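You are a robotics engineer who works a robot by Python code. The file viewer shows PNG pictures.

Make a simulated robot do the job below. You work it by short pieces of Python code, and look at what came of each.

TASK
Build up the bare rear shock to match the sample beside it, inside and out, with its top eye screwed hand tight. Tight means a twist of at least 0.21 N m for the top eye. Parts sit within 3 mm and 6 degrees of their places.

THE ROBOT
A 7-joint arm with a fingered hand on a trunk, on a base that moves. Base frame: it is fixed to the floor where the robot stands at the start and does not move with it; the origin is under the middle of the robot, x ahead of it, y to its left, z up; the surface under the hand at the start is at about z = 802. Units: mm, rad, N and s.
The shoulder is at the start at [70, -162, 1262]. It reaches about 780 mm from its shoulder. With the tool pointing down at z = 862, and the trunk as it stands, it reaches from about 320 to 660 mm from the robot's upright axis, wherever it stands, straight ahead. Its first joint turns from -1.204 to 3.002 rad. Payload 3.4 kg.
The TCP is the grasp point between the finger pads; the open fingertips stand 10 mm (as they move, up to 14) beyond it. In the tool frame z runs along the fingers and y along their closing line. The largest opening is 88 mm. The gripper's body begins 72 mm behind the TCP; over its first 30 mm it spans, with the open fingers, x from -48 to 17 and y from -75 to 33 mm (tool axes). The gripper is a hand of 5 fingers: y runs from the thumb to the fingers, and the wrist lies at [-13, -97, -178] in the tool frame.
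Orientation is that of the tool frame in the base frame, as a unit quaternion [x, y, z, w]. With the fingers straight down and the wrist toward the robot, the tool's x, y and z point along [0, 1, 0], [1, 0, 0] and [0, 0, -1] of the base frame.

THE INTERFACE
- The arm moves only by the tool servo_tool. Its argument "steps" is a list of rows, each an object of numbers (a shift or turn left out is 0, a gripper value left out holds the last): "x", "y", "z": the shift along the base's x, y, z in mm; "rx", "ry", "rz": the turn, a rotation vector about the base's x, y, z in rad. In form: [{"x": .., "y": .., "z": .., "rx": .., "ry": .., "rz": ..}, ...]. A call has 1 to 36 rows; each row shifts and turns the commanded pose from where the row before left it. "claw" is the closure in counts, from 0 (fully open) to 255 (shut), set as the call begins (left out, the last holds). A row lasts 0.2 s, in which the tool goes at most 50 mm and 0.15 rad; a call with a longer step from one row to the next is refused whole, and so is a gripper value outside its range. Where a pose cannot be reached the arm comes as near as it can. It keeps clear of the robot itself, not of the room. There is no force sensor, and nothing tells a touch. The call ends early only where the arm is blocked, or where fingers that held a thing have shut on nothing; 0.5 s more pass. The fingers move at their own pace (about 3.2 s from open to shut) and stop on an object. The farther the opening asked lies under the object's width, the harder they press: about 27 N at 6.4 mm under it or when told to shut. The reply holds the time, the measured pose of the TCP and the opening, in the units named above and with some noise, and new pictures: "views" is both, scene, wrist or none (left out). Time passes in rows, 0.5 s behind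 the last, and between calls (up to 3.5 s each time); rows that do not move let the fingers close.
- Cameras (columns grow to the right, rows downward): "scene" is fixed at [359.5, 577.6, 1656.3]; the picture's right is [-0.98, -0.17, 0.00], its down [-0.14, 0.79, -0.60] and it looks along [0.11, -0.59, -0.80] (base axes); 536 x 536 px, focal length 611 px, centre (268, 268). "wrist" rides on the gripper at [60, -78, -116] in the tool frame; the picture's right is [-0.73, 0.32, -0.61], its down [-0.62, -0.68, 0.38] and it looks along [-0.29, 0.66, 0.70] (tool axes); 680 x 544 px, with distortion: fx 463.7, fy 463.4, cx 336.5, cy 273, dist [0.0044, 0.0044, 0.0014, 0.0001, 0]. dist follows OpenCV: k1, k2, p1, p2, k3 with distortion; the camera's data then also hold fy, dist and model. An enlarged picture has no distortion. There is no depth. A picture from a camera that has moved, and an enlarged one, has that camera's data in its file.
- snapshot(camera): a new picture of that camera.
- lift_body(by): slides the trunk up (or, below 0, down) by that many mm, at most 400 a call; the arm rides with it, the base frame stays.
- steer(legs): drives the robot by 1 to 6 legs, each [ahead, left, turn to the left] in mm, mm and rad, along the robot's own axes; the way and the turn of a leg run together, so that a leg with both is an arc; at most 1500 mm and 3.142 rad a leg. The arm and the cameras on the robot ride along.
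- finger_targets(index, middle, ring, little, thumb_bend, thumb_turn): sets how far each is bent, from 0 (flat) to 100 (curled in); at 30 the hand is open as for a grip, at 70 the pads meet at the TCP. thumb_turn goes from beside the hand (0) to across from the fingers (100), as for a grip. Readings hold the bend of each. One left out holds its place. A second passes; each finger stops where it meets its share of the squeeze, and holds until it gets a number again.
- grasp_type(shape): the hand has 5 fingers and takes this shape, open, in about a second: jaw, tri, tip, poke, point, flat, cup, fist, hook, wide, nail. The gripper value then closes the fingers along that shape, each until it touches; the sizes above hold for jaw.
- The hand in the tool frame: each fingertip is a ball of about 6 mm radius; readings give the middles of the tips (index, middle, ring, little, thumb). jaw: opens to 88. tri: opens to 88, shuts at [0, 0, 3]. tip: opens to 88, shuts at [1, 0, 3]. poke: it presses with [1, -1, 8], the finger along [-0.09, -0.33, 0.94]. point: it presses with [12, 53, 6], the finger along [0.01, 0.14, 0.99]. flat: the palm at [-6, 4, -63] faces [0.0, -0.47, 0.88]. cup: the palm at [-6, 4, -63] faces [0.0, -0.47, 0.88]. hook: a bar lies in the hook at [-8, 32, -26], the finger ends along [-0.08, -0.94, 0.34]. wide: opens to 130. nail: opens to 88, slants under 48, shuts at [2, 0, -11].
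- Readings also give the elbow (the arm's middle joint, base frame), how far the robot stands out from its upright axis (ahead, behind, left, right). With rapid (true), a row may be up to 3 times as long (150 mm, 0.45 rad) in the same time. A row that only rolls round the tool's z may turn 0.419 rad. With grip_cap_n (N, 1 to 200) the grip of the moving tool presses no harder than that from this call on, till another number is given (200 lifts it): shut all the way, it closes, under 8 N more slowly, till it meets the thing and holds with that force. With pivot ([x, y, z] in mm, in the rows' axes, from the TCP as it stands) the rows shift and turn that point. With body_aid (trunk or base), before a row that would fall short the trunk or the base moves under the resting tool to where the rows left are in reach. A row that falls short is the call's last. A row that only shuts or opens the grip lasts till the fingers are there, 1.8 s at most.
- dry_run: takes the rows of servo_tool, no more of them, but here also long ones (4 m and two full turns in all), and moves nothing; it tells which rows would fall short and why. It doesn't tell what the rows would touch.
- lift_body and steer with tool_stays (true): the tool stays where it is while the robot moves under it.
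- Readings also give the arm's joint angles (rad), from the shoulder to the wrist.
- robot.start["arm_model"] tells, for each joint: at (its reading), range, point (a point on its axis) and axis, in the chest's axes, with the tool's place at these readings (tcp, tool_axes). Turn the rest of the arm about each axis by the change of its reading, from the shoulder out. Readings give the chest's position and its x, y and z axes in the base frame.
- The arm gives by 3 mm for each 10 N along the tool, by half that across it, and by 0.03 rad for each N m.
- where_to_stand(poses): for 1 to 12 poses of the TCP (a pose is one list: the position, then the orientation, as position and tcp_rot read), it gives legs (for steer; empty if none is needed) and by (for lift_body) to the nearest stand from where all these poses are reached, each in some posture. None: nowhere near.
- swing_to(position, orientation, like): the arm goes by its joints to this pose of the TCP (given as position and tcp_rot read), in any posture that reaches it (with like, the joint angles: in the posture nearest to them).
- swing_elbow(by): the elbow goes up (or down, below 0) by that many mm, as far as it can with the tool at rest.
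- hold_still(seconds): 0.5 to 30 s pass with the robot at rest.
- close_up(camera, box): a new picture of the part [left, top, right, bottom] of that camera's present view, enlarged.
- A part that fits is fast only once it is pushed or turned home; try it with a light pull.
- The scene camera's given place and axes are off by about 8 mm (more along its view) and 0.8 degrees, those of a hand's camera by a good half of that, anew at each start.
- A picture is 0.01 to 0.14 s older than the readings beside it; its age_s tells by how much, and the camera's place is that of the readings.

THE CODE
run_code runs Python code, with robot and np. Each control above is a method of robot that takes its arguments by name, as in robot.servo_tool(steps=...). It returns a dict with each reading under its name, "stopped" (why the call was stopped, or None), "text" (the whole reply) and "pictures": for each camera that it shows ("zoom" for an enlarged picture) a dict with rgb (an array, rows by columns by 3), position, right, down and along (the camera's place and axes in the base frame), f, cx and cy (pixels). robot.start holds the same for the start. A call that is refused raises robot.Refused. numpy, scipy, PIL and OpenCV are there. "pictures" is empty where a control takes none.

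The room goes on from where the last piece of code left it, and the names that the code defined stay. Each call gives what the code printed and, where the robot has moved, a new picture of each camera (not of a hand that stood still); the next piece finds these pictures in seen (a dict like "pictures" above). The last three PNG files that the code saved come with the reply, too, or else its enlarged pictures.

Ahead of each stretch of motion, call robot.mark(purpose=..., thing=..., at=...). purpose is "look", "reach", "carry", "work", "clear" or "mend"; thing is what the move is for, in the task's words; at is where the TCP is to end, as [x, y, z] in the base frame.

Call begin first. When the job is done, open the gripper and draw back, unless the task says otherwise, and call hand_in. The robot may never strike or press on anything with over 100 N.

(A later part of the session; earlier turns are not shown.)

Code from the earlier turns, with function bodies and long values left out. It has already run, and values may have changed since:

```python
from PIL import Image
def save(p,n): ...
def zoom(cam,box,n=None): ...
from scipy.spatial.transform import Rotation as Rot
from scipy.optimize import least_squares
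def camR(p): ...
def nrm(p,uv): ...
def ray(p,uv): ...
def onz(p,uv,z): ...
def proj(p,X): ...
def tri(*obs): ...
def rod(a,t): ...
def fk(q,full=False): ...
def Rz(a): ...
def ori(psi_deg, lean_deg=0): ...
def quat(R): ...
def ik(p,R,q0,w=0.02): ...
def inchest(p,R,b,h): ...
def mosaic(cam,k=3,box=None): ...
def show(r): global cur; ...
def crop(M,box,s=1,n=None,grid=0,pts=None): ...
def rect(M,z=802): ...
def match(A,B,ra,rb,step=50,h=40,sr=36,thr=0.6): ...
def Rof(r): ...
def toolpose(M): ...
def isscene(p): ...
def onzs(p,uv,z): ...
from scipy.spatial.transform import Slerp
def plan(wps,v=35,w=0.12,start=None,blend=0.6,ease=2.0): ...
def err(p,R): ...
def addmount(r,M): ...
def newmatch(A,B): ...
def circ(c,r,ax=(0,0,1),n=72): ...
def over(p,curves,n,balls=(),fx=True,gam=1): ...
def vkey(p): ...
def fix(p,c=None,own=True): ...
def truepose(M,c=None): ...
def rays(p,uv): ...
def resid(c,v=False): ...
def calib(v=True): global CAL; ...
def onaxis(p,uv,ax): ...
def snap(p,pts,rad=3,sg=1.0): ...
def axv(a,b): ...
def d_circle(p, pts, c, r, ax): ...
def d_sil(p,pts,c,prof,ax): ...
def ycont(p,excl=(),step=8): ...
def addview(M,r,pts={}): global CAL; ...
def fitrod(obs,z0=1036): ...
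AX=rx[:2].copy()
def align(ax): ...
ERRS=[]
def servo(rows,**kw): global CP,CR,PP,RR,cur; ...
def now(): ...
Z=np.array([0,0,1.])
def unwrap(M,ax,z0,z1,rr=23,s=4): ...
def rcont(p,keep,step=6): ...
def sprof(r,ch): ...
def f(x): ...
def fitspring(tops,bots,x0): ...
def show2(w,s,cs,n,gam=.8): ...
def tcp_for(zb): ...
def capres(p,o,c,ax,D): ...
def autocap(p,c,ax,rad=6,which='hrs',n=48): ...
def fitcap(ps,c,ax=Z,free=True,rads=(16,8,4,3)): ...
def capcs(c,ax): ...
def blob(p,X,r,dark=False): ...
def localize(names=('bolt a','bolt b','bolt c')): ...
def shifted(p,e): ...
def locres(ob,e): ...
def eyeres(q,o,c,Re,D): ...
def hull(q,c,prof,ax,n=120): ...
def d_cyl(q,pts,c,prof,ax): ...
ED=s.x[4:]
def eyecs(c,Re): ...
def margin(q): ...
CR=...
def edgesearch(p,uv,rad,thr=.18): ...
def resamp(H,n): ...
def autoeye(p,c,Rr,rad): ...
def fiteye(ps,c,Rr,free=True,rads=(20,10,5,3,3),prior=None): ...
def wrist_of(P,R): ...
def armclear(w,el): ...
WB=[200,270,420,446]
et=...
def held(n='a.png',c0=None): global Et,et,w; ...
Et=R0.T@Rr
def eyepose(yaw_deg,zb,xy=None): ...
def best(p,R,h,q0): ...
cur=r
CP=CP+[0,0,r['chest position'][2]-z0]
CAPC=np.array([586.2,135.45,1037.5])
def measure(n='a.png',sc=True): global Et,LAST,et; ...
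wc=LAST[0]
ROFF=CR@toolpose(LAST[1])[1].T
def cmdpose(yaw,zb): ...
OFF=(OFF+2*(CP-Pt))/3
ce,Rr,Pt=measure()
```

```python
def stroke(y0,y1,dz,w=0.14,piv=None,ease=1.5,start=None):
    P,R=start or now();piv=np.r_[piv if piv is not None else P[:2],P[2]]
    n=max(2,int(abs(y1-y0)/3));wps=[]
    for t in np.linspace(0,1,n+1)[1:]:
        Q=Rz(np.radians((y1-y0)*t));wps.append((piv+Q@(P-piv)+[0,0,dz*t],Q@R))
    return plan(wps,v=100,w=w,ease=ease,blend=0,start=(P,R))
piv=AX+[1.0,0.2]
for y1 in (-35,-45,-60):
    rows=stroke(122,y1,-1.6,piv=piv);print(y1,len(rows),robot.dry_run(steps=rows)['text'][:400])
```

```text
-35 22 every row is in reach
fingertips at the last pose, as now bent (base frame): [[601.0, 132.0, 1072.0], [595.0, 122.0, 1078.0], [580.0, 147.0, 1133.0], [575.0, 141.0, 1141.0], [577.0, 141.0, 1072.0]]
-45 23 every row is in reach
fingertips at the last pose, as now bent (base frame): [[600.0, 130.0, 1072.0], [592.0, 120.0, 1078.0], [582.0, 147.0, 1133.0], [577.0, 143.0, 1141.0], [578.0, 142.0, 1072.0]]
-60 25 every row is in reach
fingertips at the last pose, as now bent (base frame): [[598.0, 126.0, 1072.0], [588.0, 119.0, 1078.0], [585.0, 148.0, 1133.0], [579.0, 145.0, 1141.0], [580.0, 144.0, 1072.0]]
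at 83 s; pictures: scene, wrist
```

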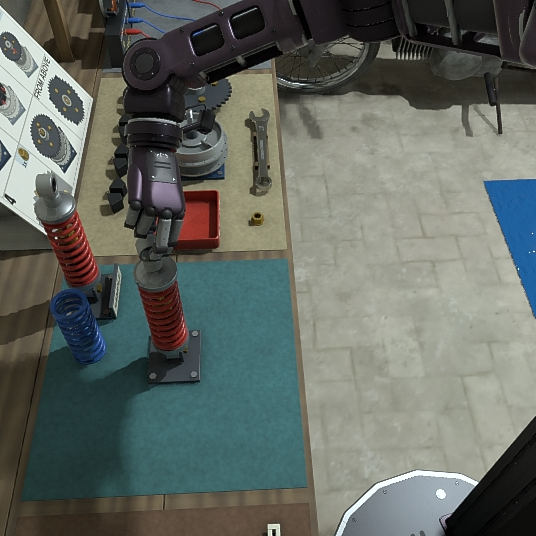

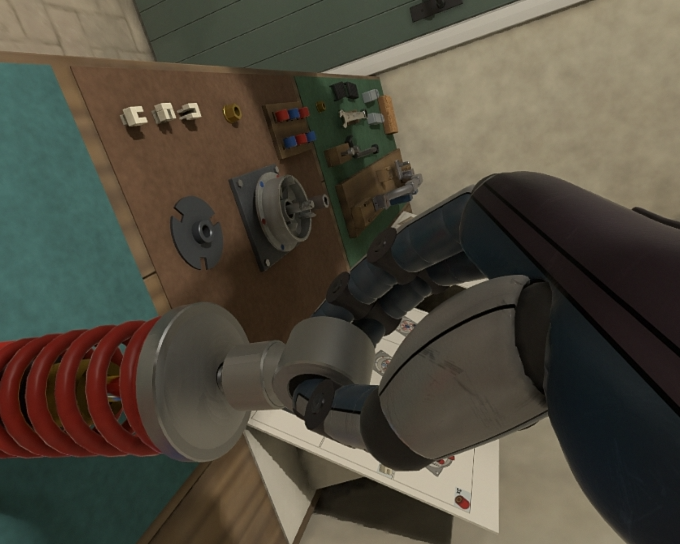

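```python
robot.mark(purpose='work',thing='top eye',at=[586.7,135.6,1077])
r=servo(stroke(122,-52,-1.6,piv=piv));print(r['fingertips'],r['elbow'])
ce,Rr,Pt=measure()
```

```text
t 88.9 stopped None pos [589.6, 135.3, 1076.8] cam-pos [ 589.245  135.    1077.174] gap 16.6 q [0.562, -0.227, 0.682, 1.504, -1.346, -1.417, 0.525] chest z 1433.9 
  cmd [ 588.868  134.703 1078.407] meas-cmd [ 0.554  0.447 -1.421 -4.98   5.67  -3.588]
[[7.2, 11.3, 3.4], [-7.3, 13.3, 2.9], [-20.7, -4.0, -54.7], [-31.1, -4.1, -59.6], [0.0, -12.3, 2.5]] [301.5, 301.2, 1189.6]
cap [ 587.767  136.042 1037.284   -0.       0.   ] med res 0.045570763092359134
eye [ 588.498  136.105 1075.784] up [0.008 0.008 1.   ] yaw -47.23 med res 0.031
 view offset [-1.567 -0.592  0.216] eye true [ 586.93   135.513 1076.001] bottom [ 586.675  135.263 1043.104] above cap 5.6 
 in tool [ 0.679 -1.515  0.977] [-0.439  0.147 -0.886] [0.094 0.989 0.117] true tcp-cmd [-1.191 -0.295 -1.017]
at 89 s; pictures: scene, wrist, a.png
```

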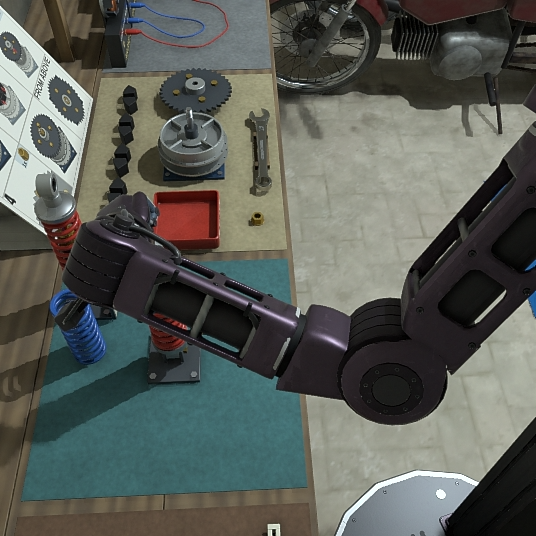

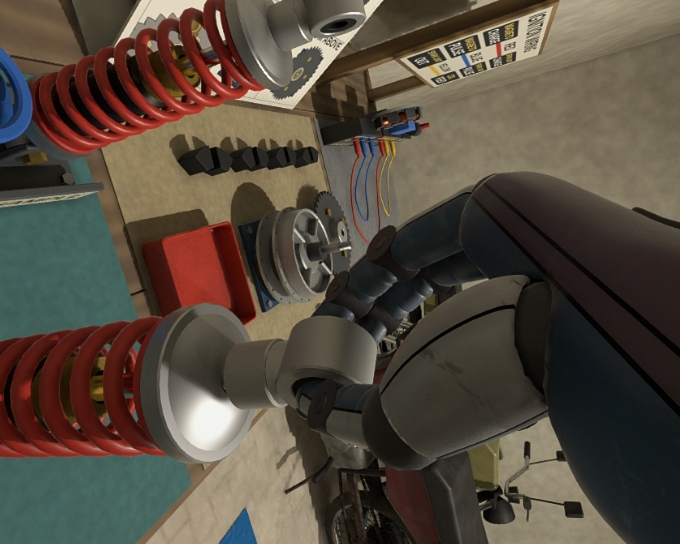

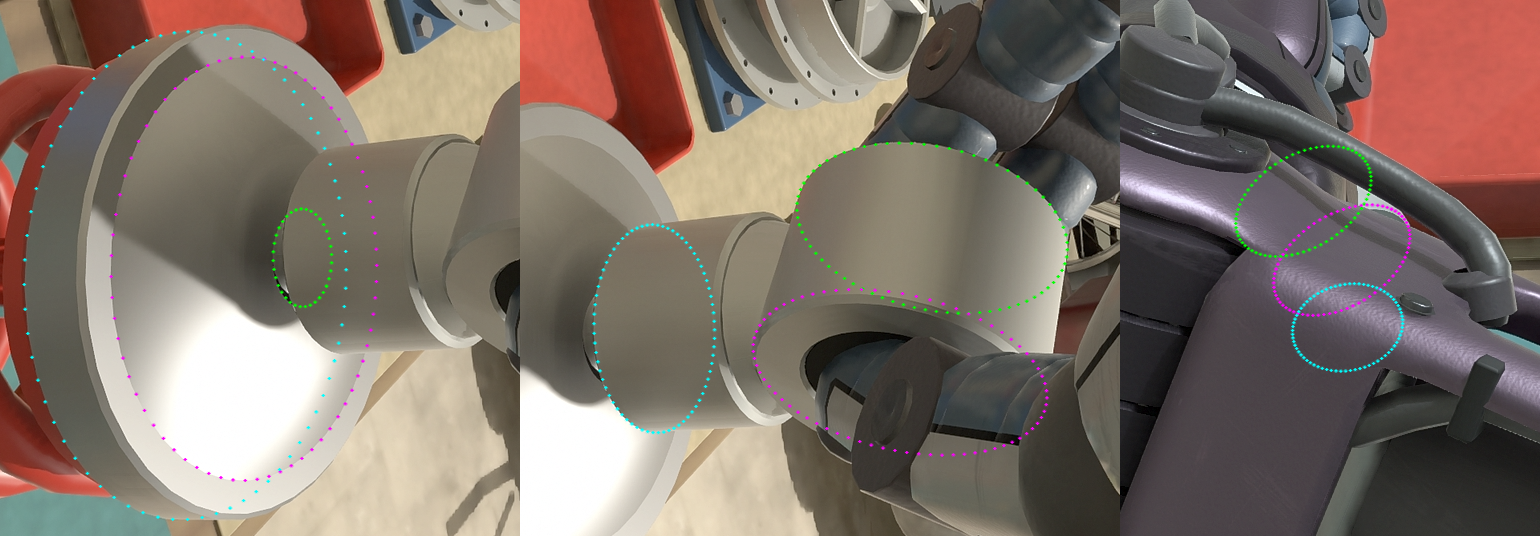

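```python
HIST=[(120.5,6.22),(-47.2,5.6)]
OFF=np.array([1.1,0.25,1.3])
def grip_pose(psi,zc): return np.r_[AX,zc+3.0]+OFF,ori(psi)
pg,Rg=grip_pose(131,ce[2])
wps=[]
for t in np.linspace(0,1,25)[1:]:
    k=min(1,t*2.2);base_=Slerp([0,1],Rot.from_matrix([CR,ori(-50)]))(k).as_matrix();wps.append((CP+(pg-CP)*k,Rz(np.radians(181*t))@base_))
back=plan(wps,v=50,w=.145,ease=1.5,blend=0)
fw=stroke(131,-52,-.7,w=.3,start=(pg,Rg),ease=0)
print(len(back),len(fw));print(robot.dry_run(steps=(back+fw)[:36])['text']);print(cur['text'])
```

```text
24 11
would fall short: row 24 (row 24: joint 3, 6 at its end (1 is at the shoulder); short by 3.0 mm and 0.052 rad; another posture of the arm reaches the last pose; with body_aid the robot looks for a place from which the rows are in reach)
fingertips at the last pose, as now bent (base frame): [[600.0, 130.0, 1074.0], [589.0, 121.0, 1074.0], [568.0, 126.0, 1132.0], [560.0, 120.0, 1136.0], [579.0, 145.0, 1075.0]]
clock: 88.9
position: [589.6, 135.3, 1076.8]
tcp_rot: [0.915, 0.322, -0.193, 0.148]
finger_gap: 16.6
shape: tri
bend: [66.0, 64.0, 100.0, 100.0, 63.0, 100.0]
fingertips: [[7.2, 11.3, 3.4], [-7.3, 13.3, 2.9], [-20.7, -4.0, -54.7], [-31.1, -4.1, -59.6], [0.0, -12.3, 2.5]]
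joint angles: [0.562, -0.227, 0.682, 1.504, -1.346, -1.417, 0.525]
elbow: [301.5, 301.2, 1189.6]
joints allow a turn about the tool's z of: [0.698, -2.793]
trunk travel left (down, up): [-921.0, 19.0]
robot x, y, heading: [29.8, 278.5, 0.501]
stands out: [534.0, 261.0, 261.0, 434.0]
chest position: [29.2, 275.7, 1433.9]
chest axes: [[0.8774, 0.4798, -0.0009], [-0.4798, 0.8774, 0.0011], [0.0013, -0.0005, 1.0]]
at 89 s; pictures: scene, wrist
```

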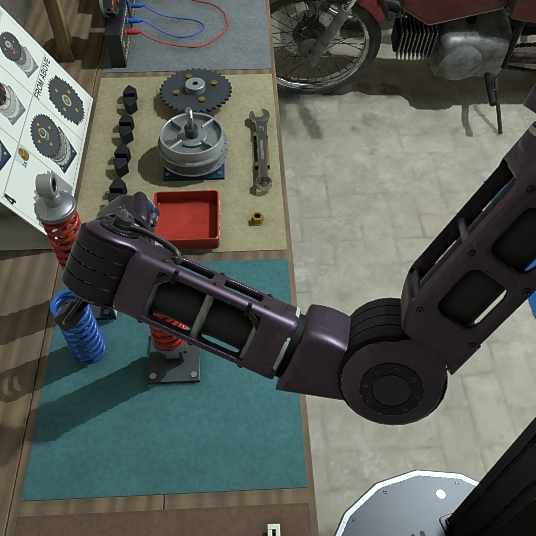

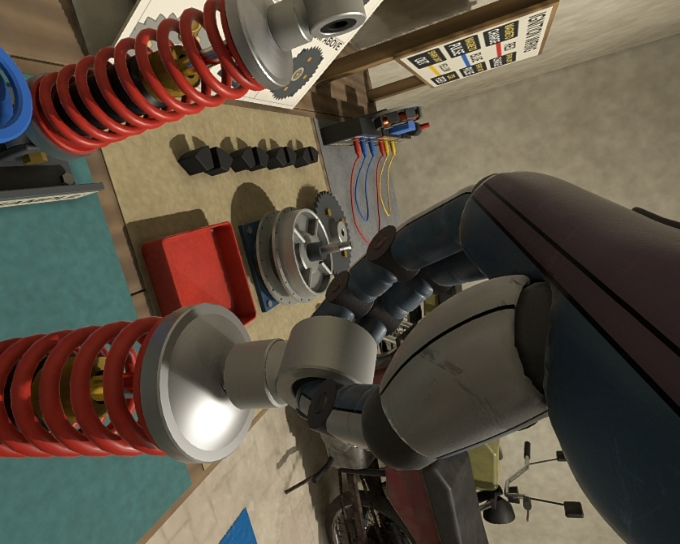

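```python
def backrows(ps):
    pg,Rg=grip_pose(ps,ce[2]);wps=[]
    for t in np.linspace(0,1,25)[1:]:
        k=min(1,t*2.2);base_=Slerp([0,1],Rot.from_matrix([CR,ori(-50)]))(k).as_matrix();wps.append((CP+(pg-CP)*k,Rz(np.radians((ps+50)*t))@base_))
    return plan(wps,v=50,w=.145,ease=1.5,blend=0),pg,Rg
for ps,pe in ((124,-62),(120,-68),(120,-100)):
    back,pg,Rg=backrows(ps);fw=stroke(ps,pe,-.7,w=.33,start=(pg,Rg),ease=0)
    print(ps,pe,len(back),len(fw),robot.dry_run(steps=(back+fw)[:36])['text'][:260])
```

```text
124 -62 24 10 every row is in reach
fingertips at the last pose, as now bent (base frame): [[598.0, 128.0, 1074.0], [587.0, 121.0, 1074.0], [566.0, 129.0, 1132.0], [557.0, 125.0, 1136.0], [581.0, 146.0, 1075.0]]
120 -68 23 10 every row is in reach
fingertips at the last pose, as now bent (base frame): [[598.0, 127.0, 1074.0], [585.0, 121.0, 1074.0], [566.0, 131.0, 1132.0], [556.0, 128.0, 1136.0], [582.0, 147.0, 1075.0]]
120 -100 23 12 every row is in reach
fingertips at the last pose, as now bent (base frame): [[591.0, 122.0, 1074.0], [578.0, 124.0, 1074.0], [567.0, 143.0, 1132.0], [557.0, 145.0, 1136.0], [589.0, 147.0, 1075.0]]
at 89 s; pictures: scene, wrist
```

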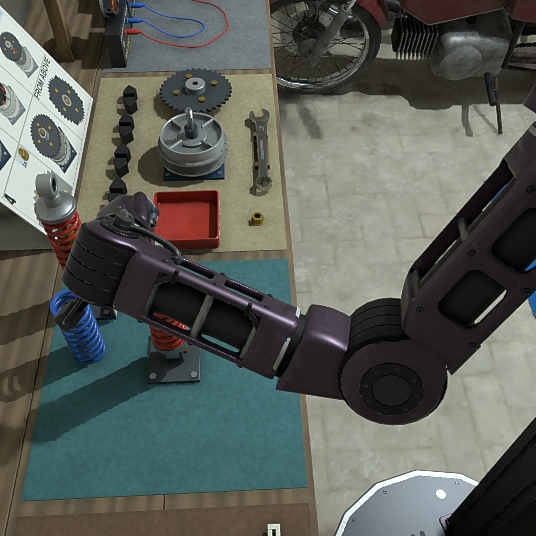

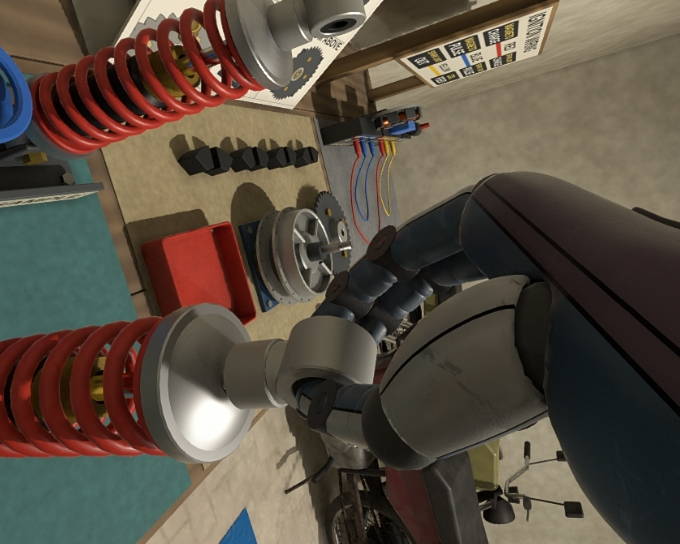

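```python
back,pg,Rg=backrows(124)
robot.mark(purpose='work',thing='top eye',at=pg.round(1).tolist())
r=servo([{}]*4+back,claw=105,grip_cap_n=10);print(r['fingertips'],r['elbow'])
def expect(yaw,zc):
    global et,Et
    P=CP-OFF;et=RR.T@(np.r_[AX,zc]-P);Et=RR.T@Rz(np.radians(yaw))
expect(133,ce[2]);ce,Rr,Pt=measure()
```

```text
t 95.9 stopped None pos [587.3, 135.0, 1077.7] cam-pos [ 585.815  136.608 1079.419] gap 51.6 q [1.632, 0.443, 2.534, 1.054, -2.084, -1.421, -2.923] chest z 1432.8 
  cmd [ 587.789  135.835 1080.299] meas-cmd [-1.232 -0.031 -1.74  -0.678 -3.144 -1.628]
[[8.3, 32.4, 2.4], [-7.2, 32.3, 2.6], [-20.1, -6.3, -47.0], [-29.9, -7.2, -51.9], [0.0, -32.9, 3.5]] [480.2, 172.6, 1426.6]
cap [ 585.174  137.14  1038.823    0.       0.   ] med res 0.03392824906380667
eye [ 585.684  137.114 1077.606] up [-0.003 -0.007  1.   ] yaw 132.55 med res 0.051
 view offset [ 1.026 -1.69  -1.323] eye true [ 586.71   135.425 1076.283] bottom [ 586.811  135.648 1043.385] above cap 5.88 
 in tool [-0.169  0.497  1.813] [ 0.003 -0.006 -1.   ] [ 0.149  0.989 -0.006] true tcp-cmd [-0.948 -0.916 -2.203]
at 96 s; pictures: scene, wrist, a.png
```

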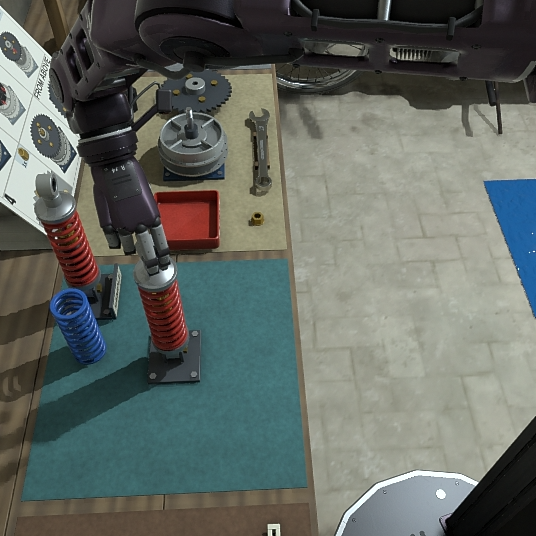

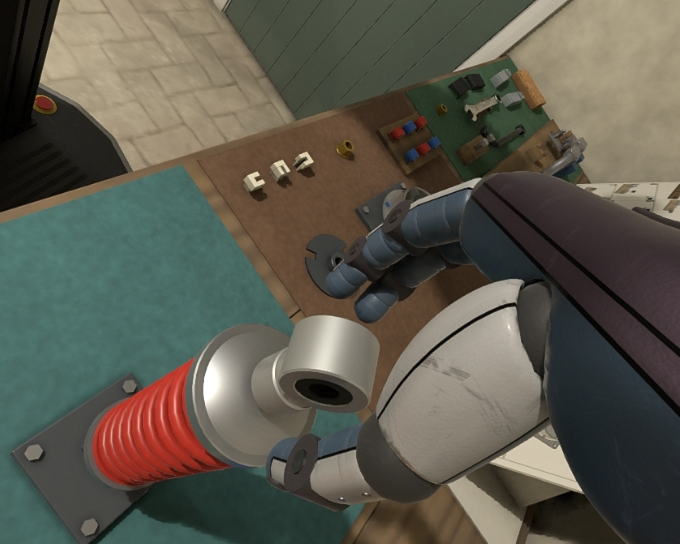

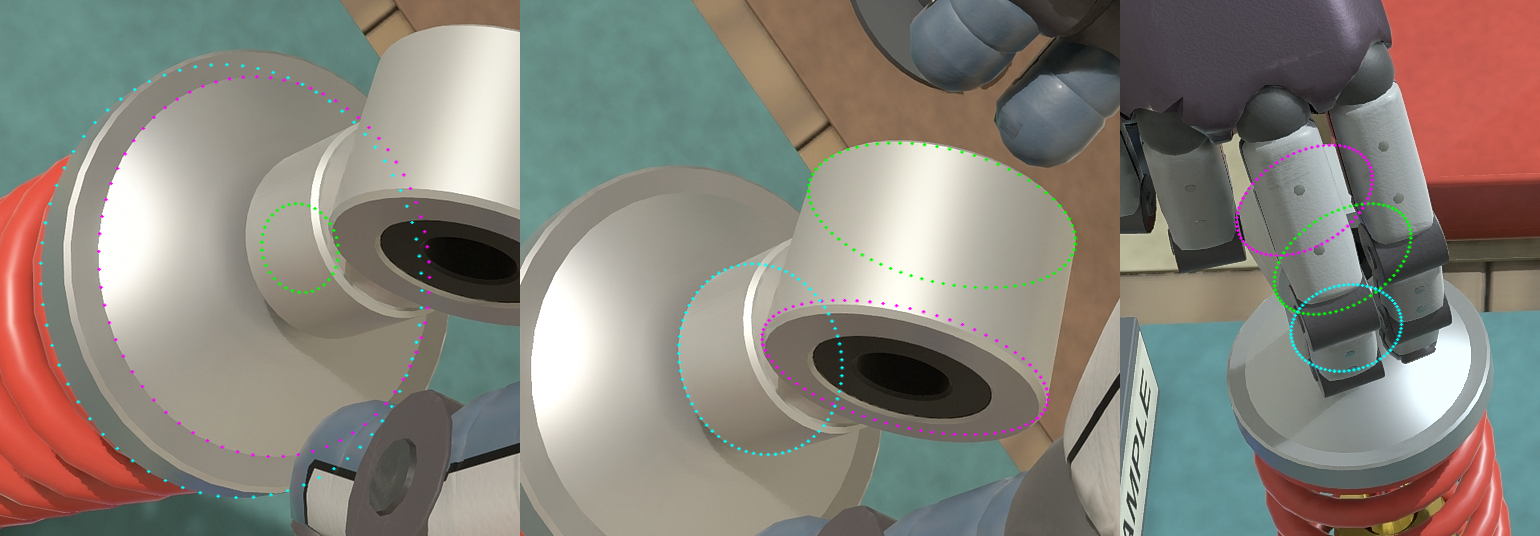

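```python
fw=stroke(124,-70,-.6,w=.2,ease=2)
d=robot.dry_run(steps=fw);print(len(fw),d['text'][:300])
if 'every row is in reach' in d['text']:
    r=servo([{}]*7+fw,claw=220,grip_cap_n=10);print(r['fingertips'],r['elbow'])
    expect(-65,ce[2]-.7);ce,Rr,Pt=measure()
```

```text
19 every row is in reach
fingertips at the last pose, as now bent (base frame): [[605.0, 108.0, 1075.0], [591.0, 103.0, 1075.0], [565.0, 134.0, 1125.0], [556.0, 132.0, 1130.0], [575.0, 166.0, 1075.0]]
t 102.3 stopped None pos [587.5, 134.7, 1077.4] cam-pos [ 586.933  135.712 1077.288] gap 15.7 q [1.717, -0.162, 2.471, 1.724, 0.297, 0.157, -1.707] chest z 1433.9 
  cmd [ 587.789  135.835 1079.704] meas-cmd [-0.572 -0.629 -2.36   0.42  -0.51  -4.471]
[[7.5, 12.3, 2.8], [-7.5, 13.6, 2.9], [-22.1, -4.0, -55.3], [-31.1, -4.7, -58.6], [-1.4, -13.4, 1.7]] [423.7, 344.5, 1452.6]
cap [ 586.07   136.956 1038.089    0.      -0.   ] med res 0.04421496517490803
eye [ 586.896  137.182 1076.443] up [0.005 0.001 1.   ] yaw -64.65 med res 0.05
 view offset [ 0.13  -1.506 -0.589] eye true [ 587.026  135.676 1075.854] bottom [ 586.866  135.639 1042.955] above cap 5.46 
 in tool [ 0.462 -1.395  0.846] [ 0.006  0.    -1.   ] [0.097 0.995 0.001] true tcp-cmd [-0.727 -1.629 -3.006]
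at 102 s; pictures: scene, wrist, a.png
```

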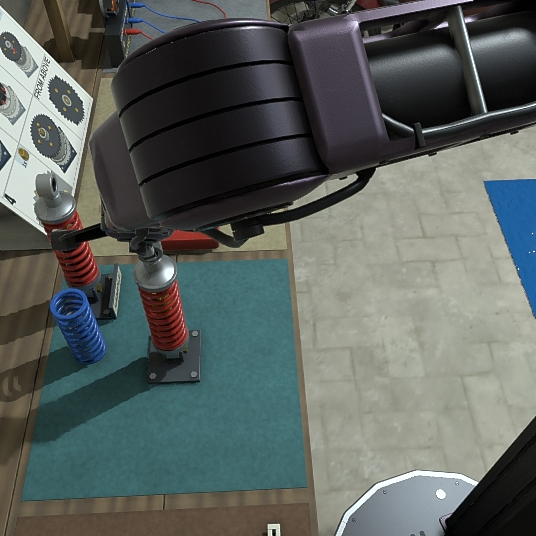

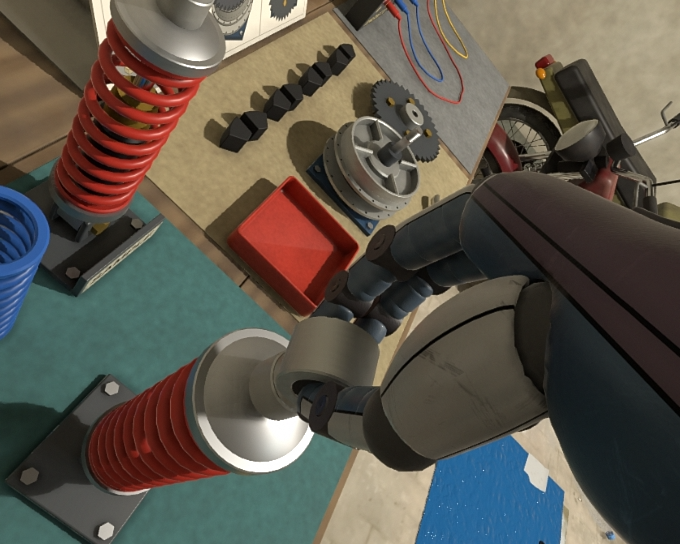

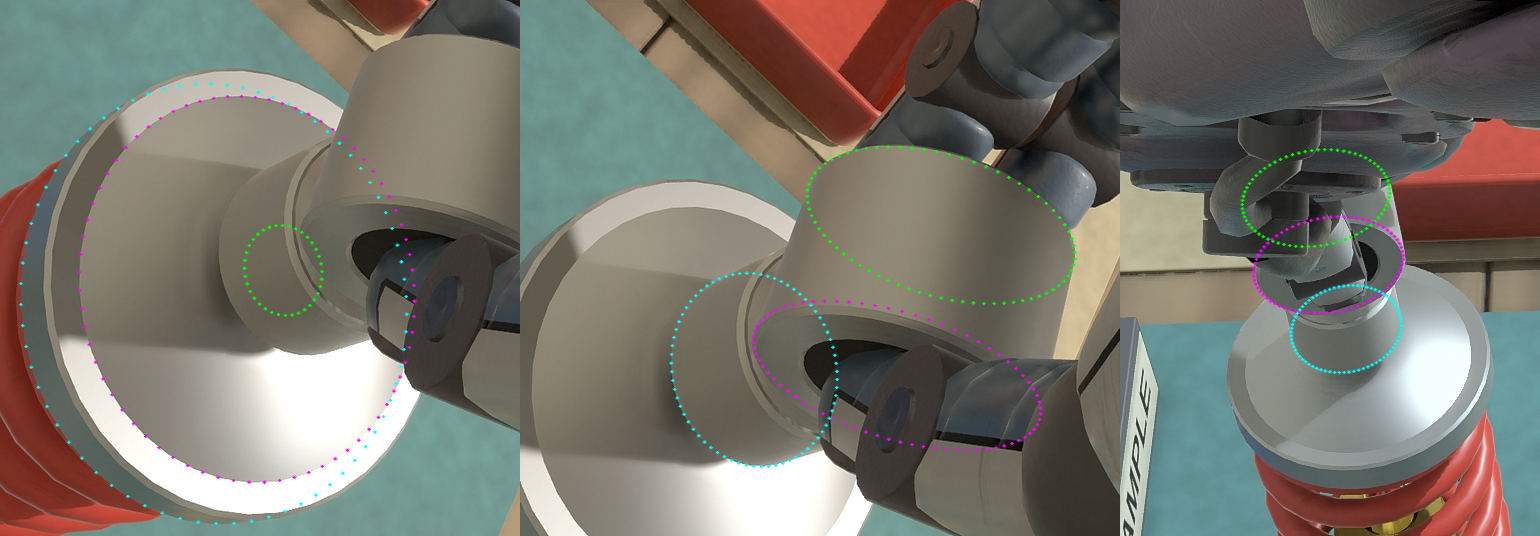

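```python
def sceneh(se,z0):
    q=fix(se);z=z0
    for rad in (6,3):
        C=circ(np.r_[AX,z+.5],ED[3],Z,90);a=(q['position'][:2]-AX);a/=np.linalg.norm(a);uv=proj(q,C);k=((C[:,:2]-AX)@a)>ED[3]*.45
        L=edgesearch(se,uv,rad,.1);L=np.array([l for l in L if np.linalg.norm(uv[k]-l,axis=1).min()<=rad and k[np.linalg.norm(uv-l,axis=1).argmin()]])
        s=least_squares(lambda x:d_sil(q,L,np.r_[AX,x[0]],[(0,ED[3]-.5),(.5,ED[3])],Z),[z],loss='cauchy',f_scale=.1);z=s.x[0]
    print('scene: shank bottom above cap',round(z-CAPC[2],2),len(L),round(np.median(abs(s.fun)),3));return z
sceneh(LAST[2],1042.7);SEH=[LAST[2]]
print([l for l in cur['text'].split('\n') if 'allow' in l])
for pe in (-160,-250,-340,-430):
    fw=stroke(-70,pe,-.6,w=.2,ease=2);print(pe,len(fw),robot.dry_run(steps=fw)['text'][:230])
save(LAST[2],'a.png')
```

```text
scene: shank bottom above cap 5.48 29 0.049
["joints allow a turn about the tool's z of: [1.571, -3.316]"]
-160 10 every row is in reach
fingertips at the last pose, as now bent (base frame): [[578.0, 125.0, 1074.0], [572.0, 138.0, 1074.0], [583.0, 156.0, 1132.0], [581.0, 166.0, 1136.0], [599.0, 141.0, 1075.0]]
-250 18 would fall short: row 10, 11, 12, 13, 14, 15, 16 (row 10: joint 3, 6 at its end (1 is at the shoulder); short by 3.0 mm and 0.052 rad; another posture of the arm reaches the last pose; with body_aid the robot looks for a place fro
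-340 26 would fall short: row 10, 11, 12, 13, 14, 15, 16 (row 10: joint 3, 6 at its end (1 is at the shoulder); short by 3.0 mm and 0.052 rad; another posture of the arm reaches the last pose; with body_aid the robot looks for a place fro
-430 34 would fall short: row 10, 11, 12, 13, 14, 15, 16 (row 10: joint 3, 6 at its end (1 is at the shoulder); short by 3.0 mm and 0.052 rad; another posture of the arm reaches the last pose; with body_aid the robot looks for a place fro
at 102 s; pictures: scene, wrist, a.png
```

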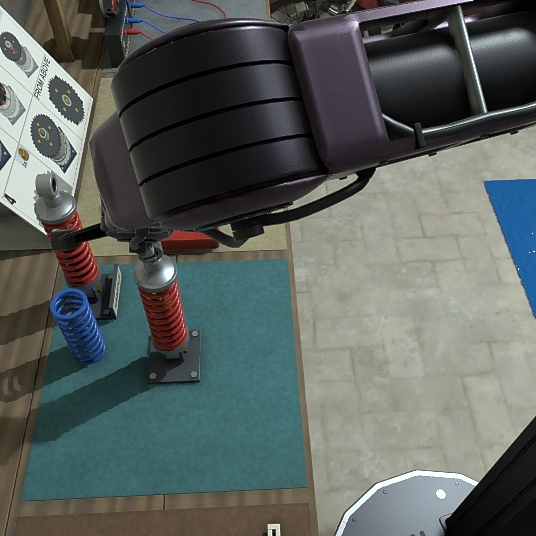

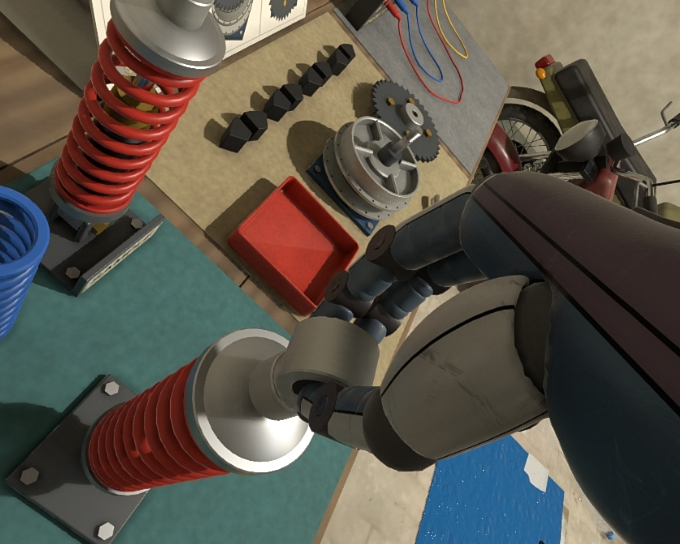

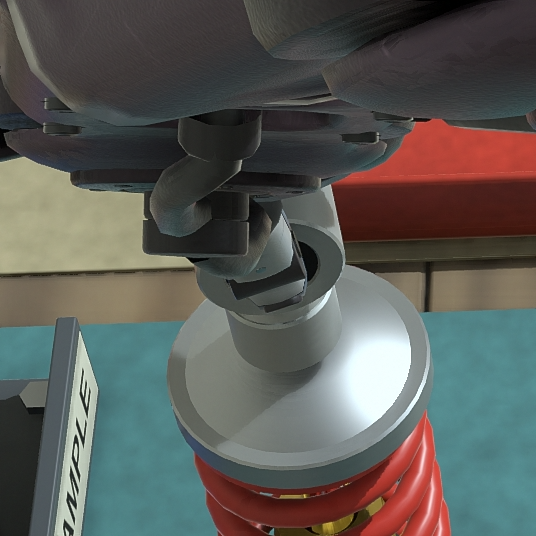

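```python
r=servo(stroke(-70,-135,-.2,w=.2,ease=2))
def cycle(p0,p1,dz,cap=10,claw=220):
    pn=np.degrees(np.arctan2(CR[1,1],CR[0,1]));pn=pn if pn<p0 else pn-360
    back=stroke(pn,p0,0,w=.3,ease=2);Q=Rz(np.radians(p0-pn));fw=stroke(p0,p1,dz,w=.22,ease=2,start=(CP,Q@CR))
    d=robot.dry_run(steps=back+fw)
    if 'every row is in reach' not in d['text']: print(d['text']);return False
    r=servo([{}]*4+back,claw=108,grip_cap_n=cap)
    if r['stopped'] or np.linalg.norm(ERRS[-1][:3])>5 or np.linalg.norm(ERRS[-1][3:])>30: return False
    r=servo([{}]*7+fw,claw=claw,grip_cap_n=cap);print(r['elbow'])
    return not r['stopped']
if not r['stopped'] and cycle(50,-135,-.7):
    expect(-130,ce[2]-.8);ce,Rr,Pt=measure();sceneh(LAST[2],ce[2]-ED[4]);SEH.append(LAST[2])
```

```text
t 104.3 stopped None pos [587.2, 133.6, 1076.9] cam-pos [ 586.781  136.314 1076.458] gap 15.0 q [1.59, 0.045, 2.414, 1.133, 0.419, 1.162, -0.885] chest z 1434.3 
  cmd [ 587.789  135.835 1079.506] meas-cmd [-0.798 -0.878 -2.827 -5.316  7.428 -0.594]
t 109.1 stopped None pos [586.0, 135.3, 1079.2] cam-pos [ 585.758  134.882 1080.083] gap 49.8 q [1.688, 0.23, 2.328, 1.719, -1.077, -1.267, -2.546] chest z 1428.5 
  cmd [ 587.789  135.835 1079.506] meas-cmd [-1.91  -0.744  0.135 -3.357 -1.841  0.066]
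t 115.2 stopped None pos [586.9, 135.7, 1077.0] cam-pos [ 586.937  135.086 1077.85 ] gap 14.9 q [1.639, 0.059, 2.454, 1.166, 0.36, 1.148, -0.869] chest z 1425.0 
  cmd [ 587.789  135.835 1078.801] meas-cmd [-0.871 -0.442 -1.376  1.264  6.6   -1.237]
[457.4, 284.1, 1424.7]
cap [ 586.803  135.453 1038.059   -0.       0.   ] med res 0.04474456530171125
eye [ 587.711  135.493 1075.667] up [ 0.004 -0.004  1.   ] yaw -130.73 med res 0.052
 view offset [-0.603 -0.003 -0.559] eye true [ 587.108  135.49  1075.109] bottom [ 586.964  135.61  1042.211] above cap 4.71 
 in tool [ 0.273 -0.843  2.178] [-0.001  0.003 -1.   ] [0.074 0.997 0.003] true tcp-cmd [-1.455 -0.752 -1.51 ]
scene: shank bottom above cap 4.6 30 0.005
at 115 s; pictures: scene, wrist, a.png
```

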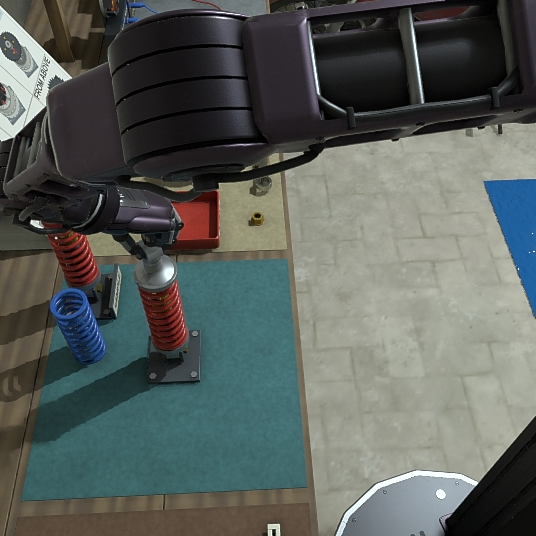

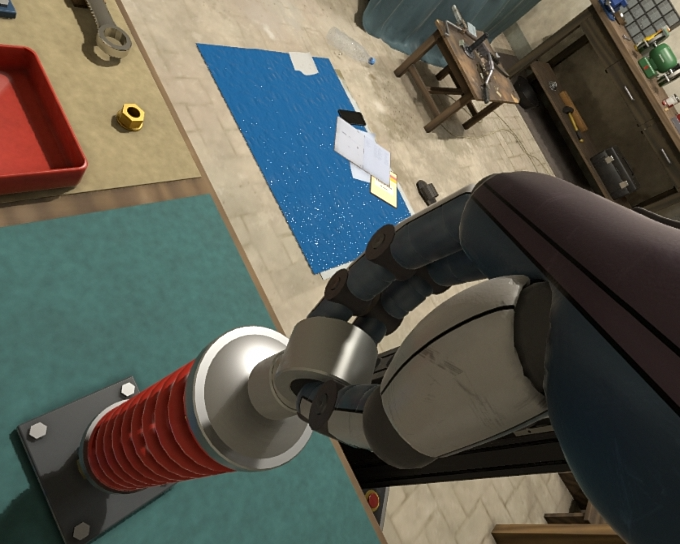

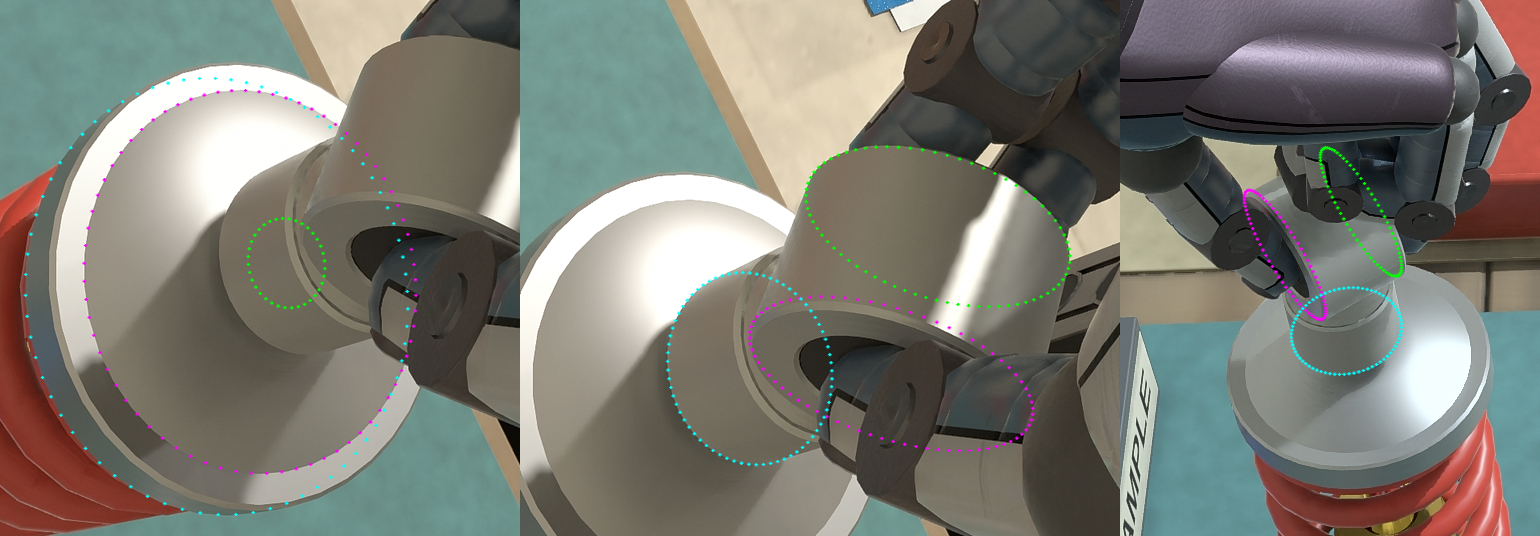

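```python
import io,contextlib
def qmeasure(yaw,zc):
    global ce,Rr,Pt
    expect(yaw,zc)
    with contextlib.redirect_stdout(io.StringIO()): ce,Rr,Pt=measure()
    lag=np.degrees(np.arctan2(Et[0,0],Et[1,0]));yw=np.degrees(np.arctan2(Rr[1,0],Rr[0,0]))
    print('  eye yaw',round(yw,1),'lag',round(lag,1),'above cap',round(ce[2]-ED[4]-CAPC[2],2),'in tool',et,'up',Rr[:,2]);return lag,yw
h=4.6
for i in range(6):
    if not cycle(50,-135,-.62): break
    lag,yw=qmeasure(-130,ce[2]-.62);h=sceneh(LAST[2],ce[2]-ED[4])-CAPC[2];SEH.append(LAST[2])
    if lag>9 or h<1.0: break
```

```text
t 120.1 stopped None pos [586.6, 136.1, 1077.4] cam-pos [ 586.904  135.814 1078.134] gap 50.5 q [1.696, 0.243, 2.346, 1.712, -1.087, -1.248, -2.552] chest z 1428.0 
  cmd [ 587.789  135.835 1078.801] meas-cmd [-1.037  0.122 -1.034 -0.777  1.572 -0.89 ]
t 126.7 stopped None pos [586.9, 135.8, 1076.9] cam-pos [ 586.158  136.45  1076.002] gap 14.6 q [1.628, 0.052, 2.442, 1.159, 0.375, 1.154, -0.873] chest z 1426.3 
  cmd [ 587.789  135.835 1078.186] meas-cmd [-1.26   0.29  -1.735 -2.589  5.994 -1.041]
[455.1, 284.2, 1422.5]
  eye yaw -132.5 lag 2.5 above cap 3.9 in tool [ 0.222 -1.061  2.326] up [ 0.004 -0.003  1.   ]
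scene: shank bottom above cap 3.95 30 0.002
t 131.4 stopped None pos [586.5, 134.0, 1079.7] cam-pos [ 586.269  134.929 1079.501] gap 50.1 q [1.677, 0.223, 2.323, 1.717, -1.068, -1.276, -2.541] chest z 1429.3 
  cmd [ 587.789  135.835 1078.186] meas-cmd [-1.404 -1.371  1.414 -2.28   0.031 -2.376]
t 137.9 stopped None pos [586.9, 137.2, 1077.7] cam-pos [ 586.535  138.128 1077.624] gap 16.6 q [1.621, 0.047, 2.435, 1.164, 0.386, 1.143, -0.881] chest z 1430.9 
  cmd [ 587.789  135.835 1077.571] meas-cmd [-1.071  1.829  0.091 -3.811  5.063  6.729]
[453.0, 288.5, 1422.2]
  eye yaw -132.1 lag 2.5 above cap -4.57 in tool [ 0.846 -0.602  4.889] up [ 0.005 -0.003  1.   ]
scene: shank bottom above cap -2.78 14 0.17
at 138 s; pictures: scene, wrist, a.png
```

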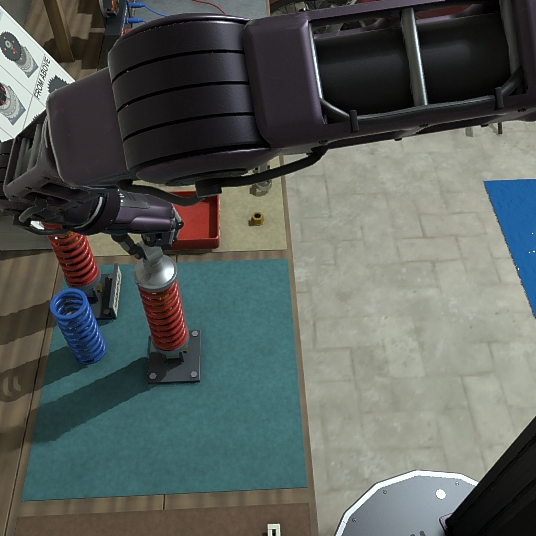

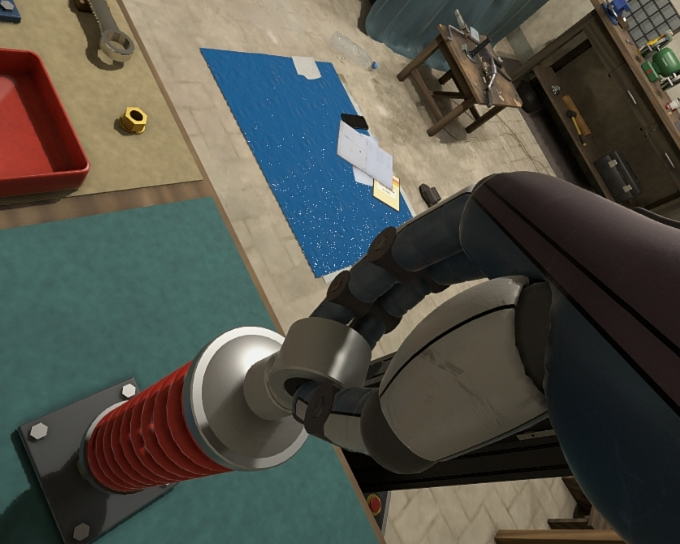

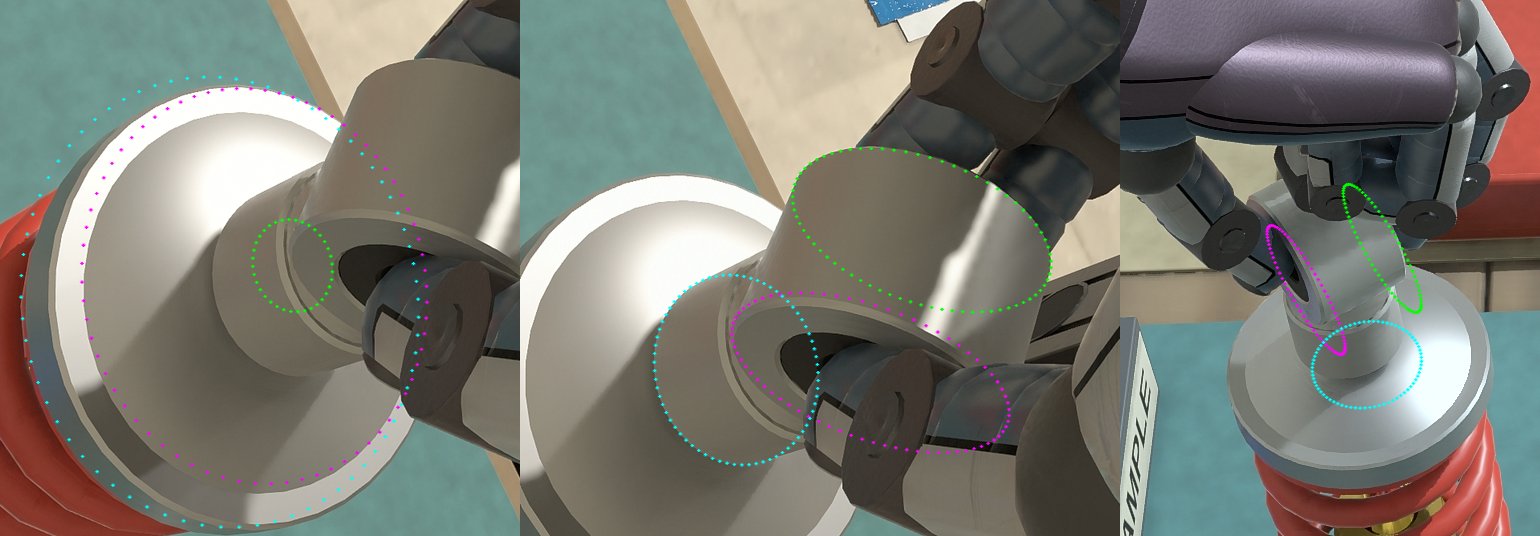

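```python
def qmeasure(yaw,h,n='a.png'):
    global ce,Rr,et,Et,LAST
    expect(yaw,CAPC[2]+h+ED[4]);we=zoom('wrist',WB);se=zoom('scene',[105,210,195,300]);P0,R0=toolpose(we);LAST=(None,we,se)
    with contextlib.redirect_stdout(io.StringIO()): ce,Rr=fiteye([we],np.r_[AX,CAPC[2]+h+ED[4]]+(P0-PP),R0@Et,rads=(24,16,10,5,3,3))
    et=R0.T@(ce-P0);Et=R0.T@Rr
    lag=np.degrees(np.arctan2(Et[0,0],Et[1,0]));yw=np.degrees(np.arctan2(Rr[1,0],Rr[0,0]))
    h=sceneh(se,CAPC[2]+h)-CAPC[2]
    Image.fromarray(np.hstack([over(we,eyecs(ce,Rr),None,gam=.8)[:536],over(se,eyecs(np.r_[AX,CAPC[2]+h+ED[4]],Rz(np.radians(yw))),None,gam=.8)])).save(n)
    print('  eye yaw',round(yw,1),'lag',round(lag,1),'in tool',et,'up',Rr[:,2]);return lag,yw,h
lag,yw,h=qmeasure(-132,3.33)
def cycle(p0,p1,dz,cap=10,claw=220,dzb=0):
    pn=np.degrees(np.arctan2(CR[1,1],CR[0,1]));pn=pn if pn<p0 else pn-360
    back=stroke(pn,p0,dzb,w=.3,ease=2);Q=Rz(np.radians(p0-pn));fw=stroke(p0,p1,dz,w=.22,ease=2,start=(CP+[0,0,dzb],Q@CR))
    d=robot.dry_run(steps=back+fw)
    if 'every row is in reach' not in d['text']: print(d['text']);return False
    r=servo([{}]*4+back,claw=108,grip_cap_n=cap)
    if r['stopped'] or np.linalg.norm(ERRS[-1][:3])>6 or np.linalg.norm(ERRS[-1][3:])>30: return False
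    r=servo([{}]*7+fw,claw=claw,grip_cap_n=cap)
    return not r['stopped']
while 1.2<h<4 and lag<9:
    if not cycle(48,-135,-.62,dzb=float(np.clip(-(et[2]-2.5)*.5,-1.2,1.2))): break
    h0=h;lag,yw,h=qmeasure(-132,h-.63);SEH.append(LAST[2])
    if abs(h0-h-.63)>.25: break
```

```text
scene: shank bottom above cap 3.37 30 0.041
  eye yaw -132.2 lag 2.4 in tool [ 0.851 -0.623  4.878] up [ 0.006 -0.002  1.   ]
t 143.2 stopped None pos [585.3, 136.2, 1075.6] cam-pos [ 586.671  135.722 1076.816] gap 50.1 q [1.674, 0.211, 2.316, 1.731, -1.042, -1.278, -2.519] chest z 1426.2 
  cmd [ 587.789  135.835 1076.383] meas-cmd [-1.803  0.126 -0.175  1.802  1.442 -0.388]
t 149.5 stopped None pos [586.4, 134.9, 1075.4] cam-pos [ 587.147  135.171 1075.197] gap 15.6 q [1.623, 0.058, 2.456, 1.157, 0.363, 1.141, -0.869] chest z 1429.2 
  cmd [ 587.789  135.835 1075.768] meas-cmd [-1.015 -0.799 -0.47  -2.012  6.406  6.123]
scene: shank bottom above cap 2.77 27 0.043
  eye yaw -131.4 lag 3.3 in tool [ 0.564 -1.064  2.815] up [ 0.003 -0.003  1.   ]
t 154.4 stopped None pos [586.9, 135.8, 1077.0] cam-pos [ 584.747  135.898 1077.149] gap 49.5 q [1.717, 0.236, 2.342, 1.742, -1.077, -1.236, -2.543] chest z 1422.9 
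  cmd [ 587.789  135.835 1075.612] meas-cmd [-1.965  0.014  1.462 -5.905  1.787  2.089]
t 160.4 stopped None pos [586.2, 136.2, 1077.5] cam-pos [ 586.554  135.909 1076.985] gap 16.1 q [1.649, 0.056, 2.456, 1.176, 0.353, 1.147, -0.871] chest z 1421.0 
  cmd [ 587.789  135.835 1074.997] meas-cmd [-1.412  0.22   2.245 -1.235  7.463  2.06 ]
scene: shank bottom above cap 2.12 27 0.048
  eye yaw -131.5 lag 3.4 in tool [ 0.838 -0.698  3.985] up [ 0.003 -0.006  1.   ]
t 165.2 stopped None pos [586.4, 135.7, 1077.6] cam-pos [ 587.774  134.131 1076.538] gap 50.0 q [1.712, 0.236, 2.342, 1.737, -1.075, -1.237, -2.545] chest z 1422.5 
  cmd [ 587.789  135.835 1074.258] meas-cmd [-0.702 -0.919  2.811 -5.355 -0.839  4.844]
t 171.1 stopped None pos [586.6, 136.1, 1074.3] cam-pos [ 586.376  137.401 1075.563] gap 14.2 q [1.634, 0.047, 2.436, 1.173, 0.386, 1.143, -0.887] chest z 1422.3 
  cmd [ 587.789  135.835 1073.643] meas-cmd [-1.301  0.915  1.288  5.601  3.69   2.24 ]
scene: shank bottom above cap 1.46 21 0.031
  eye yaw -133.4 lag 1.4 in tool [ 0.965 -0.876  3.171] up [ 0.005 -0.005  1.   ]
t 175.8 stopped None pos [587.2, 135.7, 1076.0] cam-pos [ 587.992  135.308 1075.495] gap 51.0 q [1.686, 0.218, 2.32, 1.731, -1.056, -1.272, -2.527] chest z 1422.7 
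  cmd [ 587.789  135.835 1073.311] meas-cmd [-0.193 -0.331  2.436 -2.341 -1.272  7.449]
t 181.9 stopped None pos [586.5, 136.0, 1075.2] cam-pos [ 587.392  135.656 1075.461] gap 14.7 q [1.642, 0.061, 2.463, 1.166, 0.346, 1.147, -0.86] chest z 1421.9 
  cmd [ 587.789  135.835 1072.696] meas-cmd [-0.843 -0.007  2.634 -1.525  6.797  0.536]
scene: shank bottom above cap 0.78 22 0.055
  eye yaw -131.8 lag 3.1 in tool [ 0.542 -0.837  3.934] up [ 0.002 -0.004  1.   ]
at 182 s; pictures: scene, wrist, a.png
```

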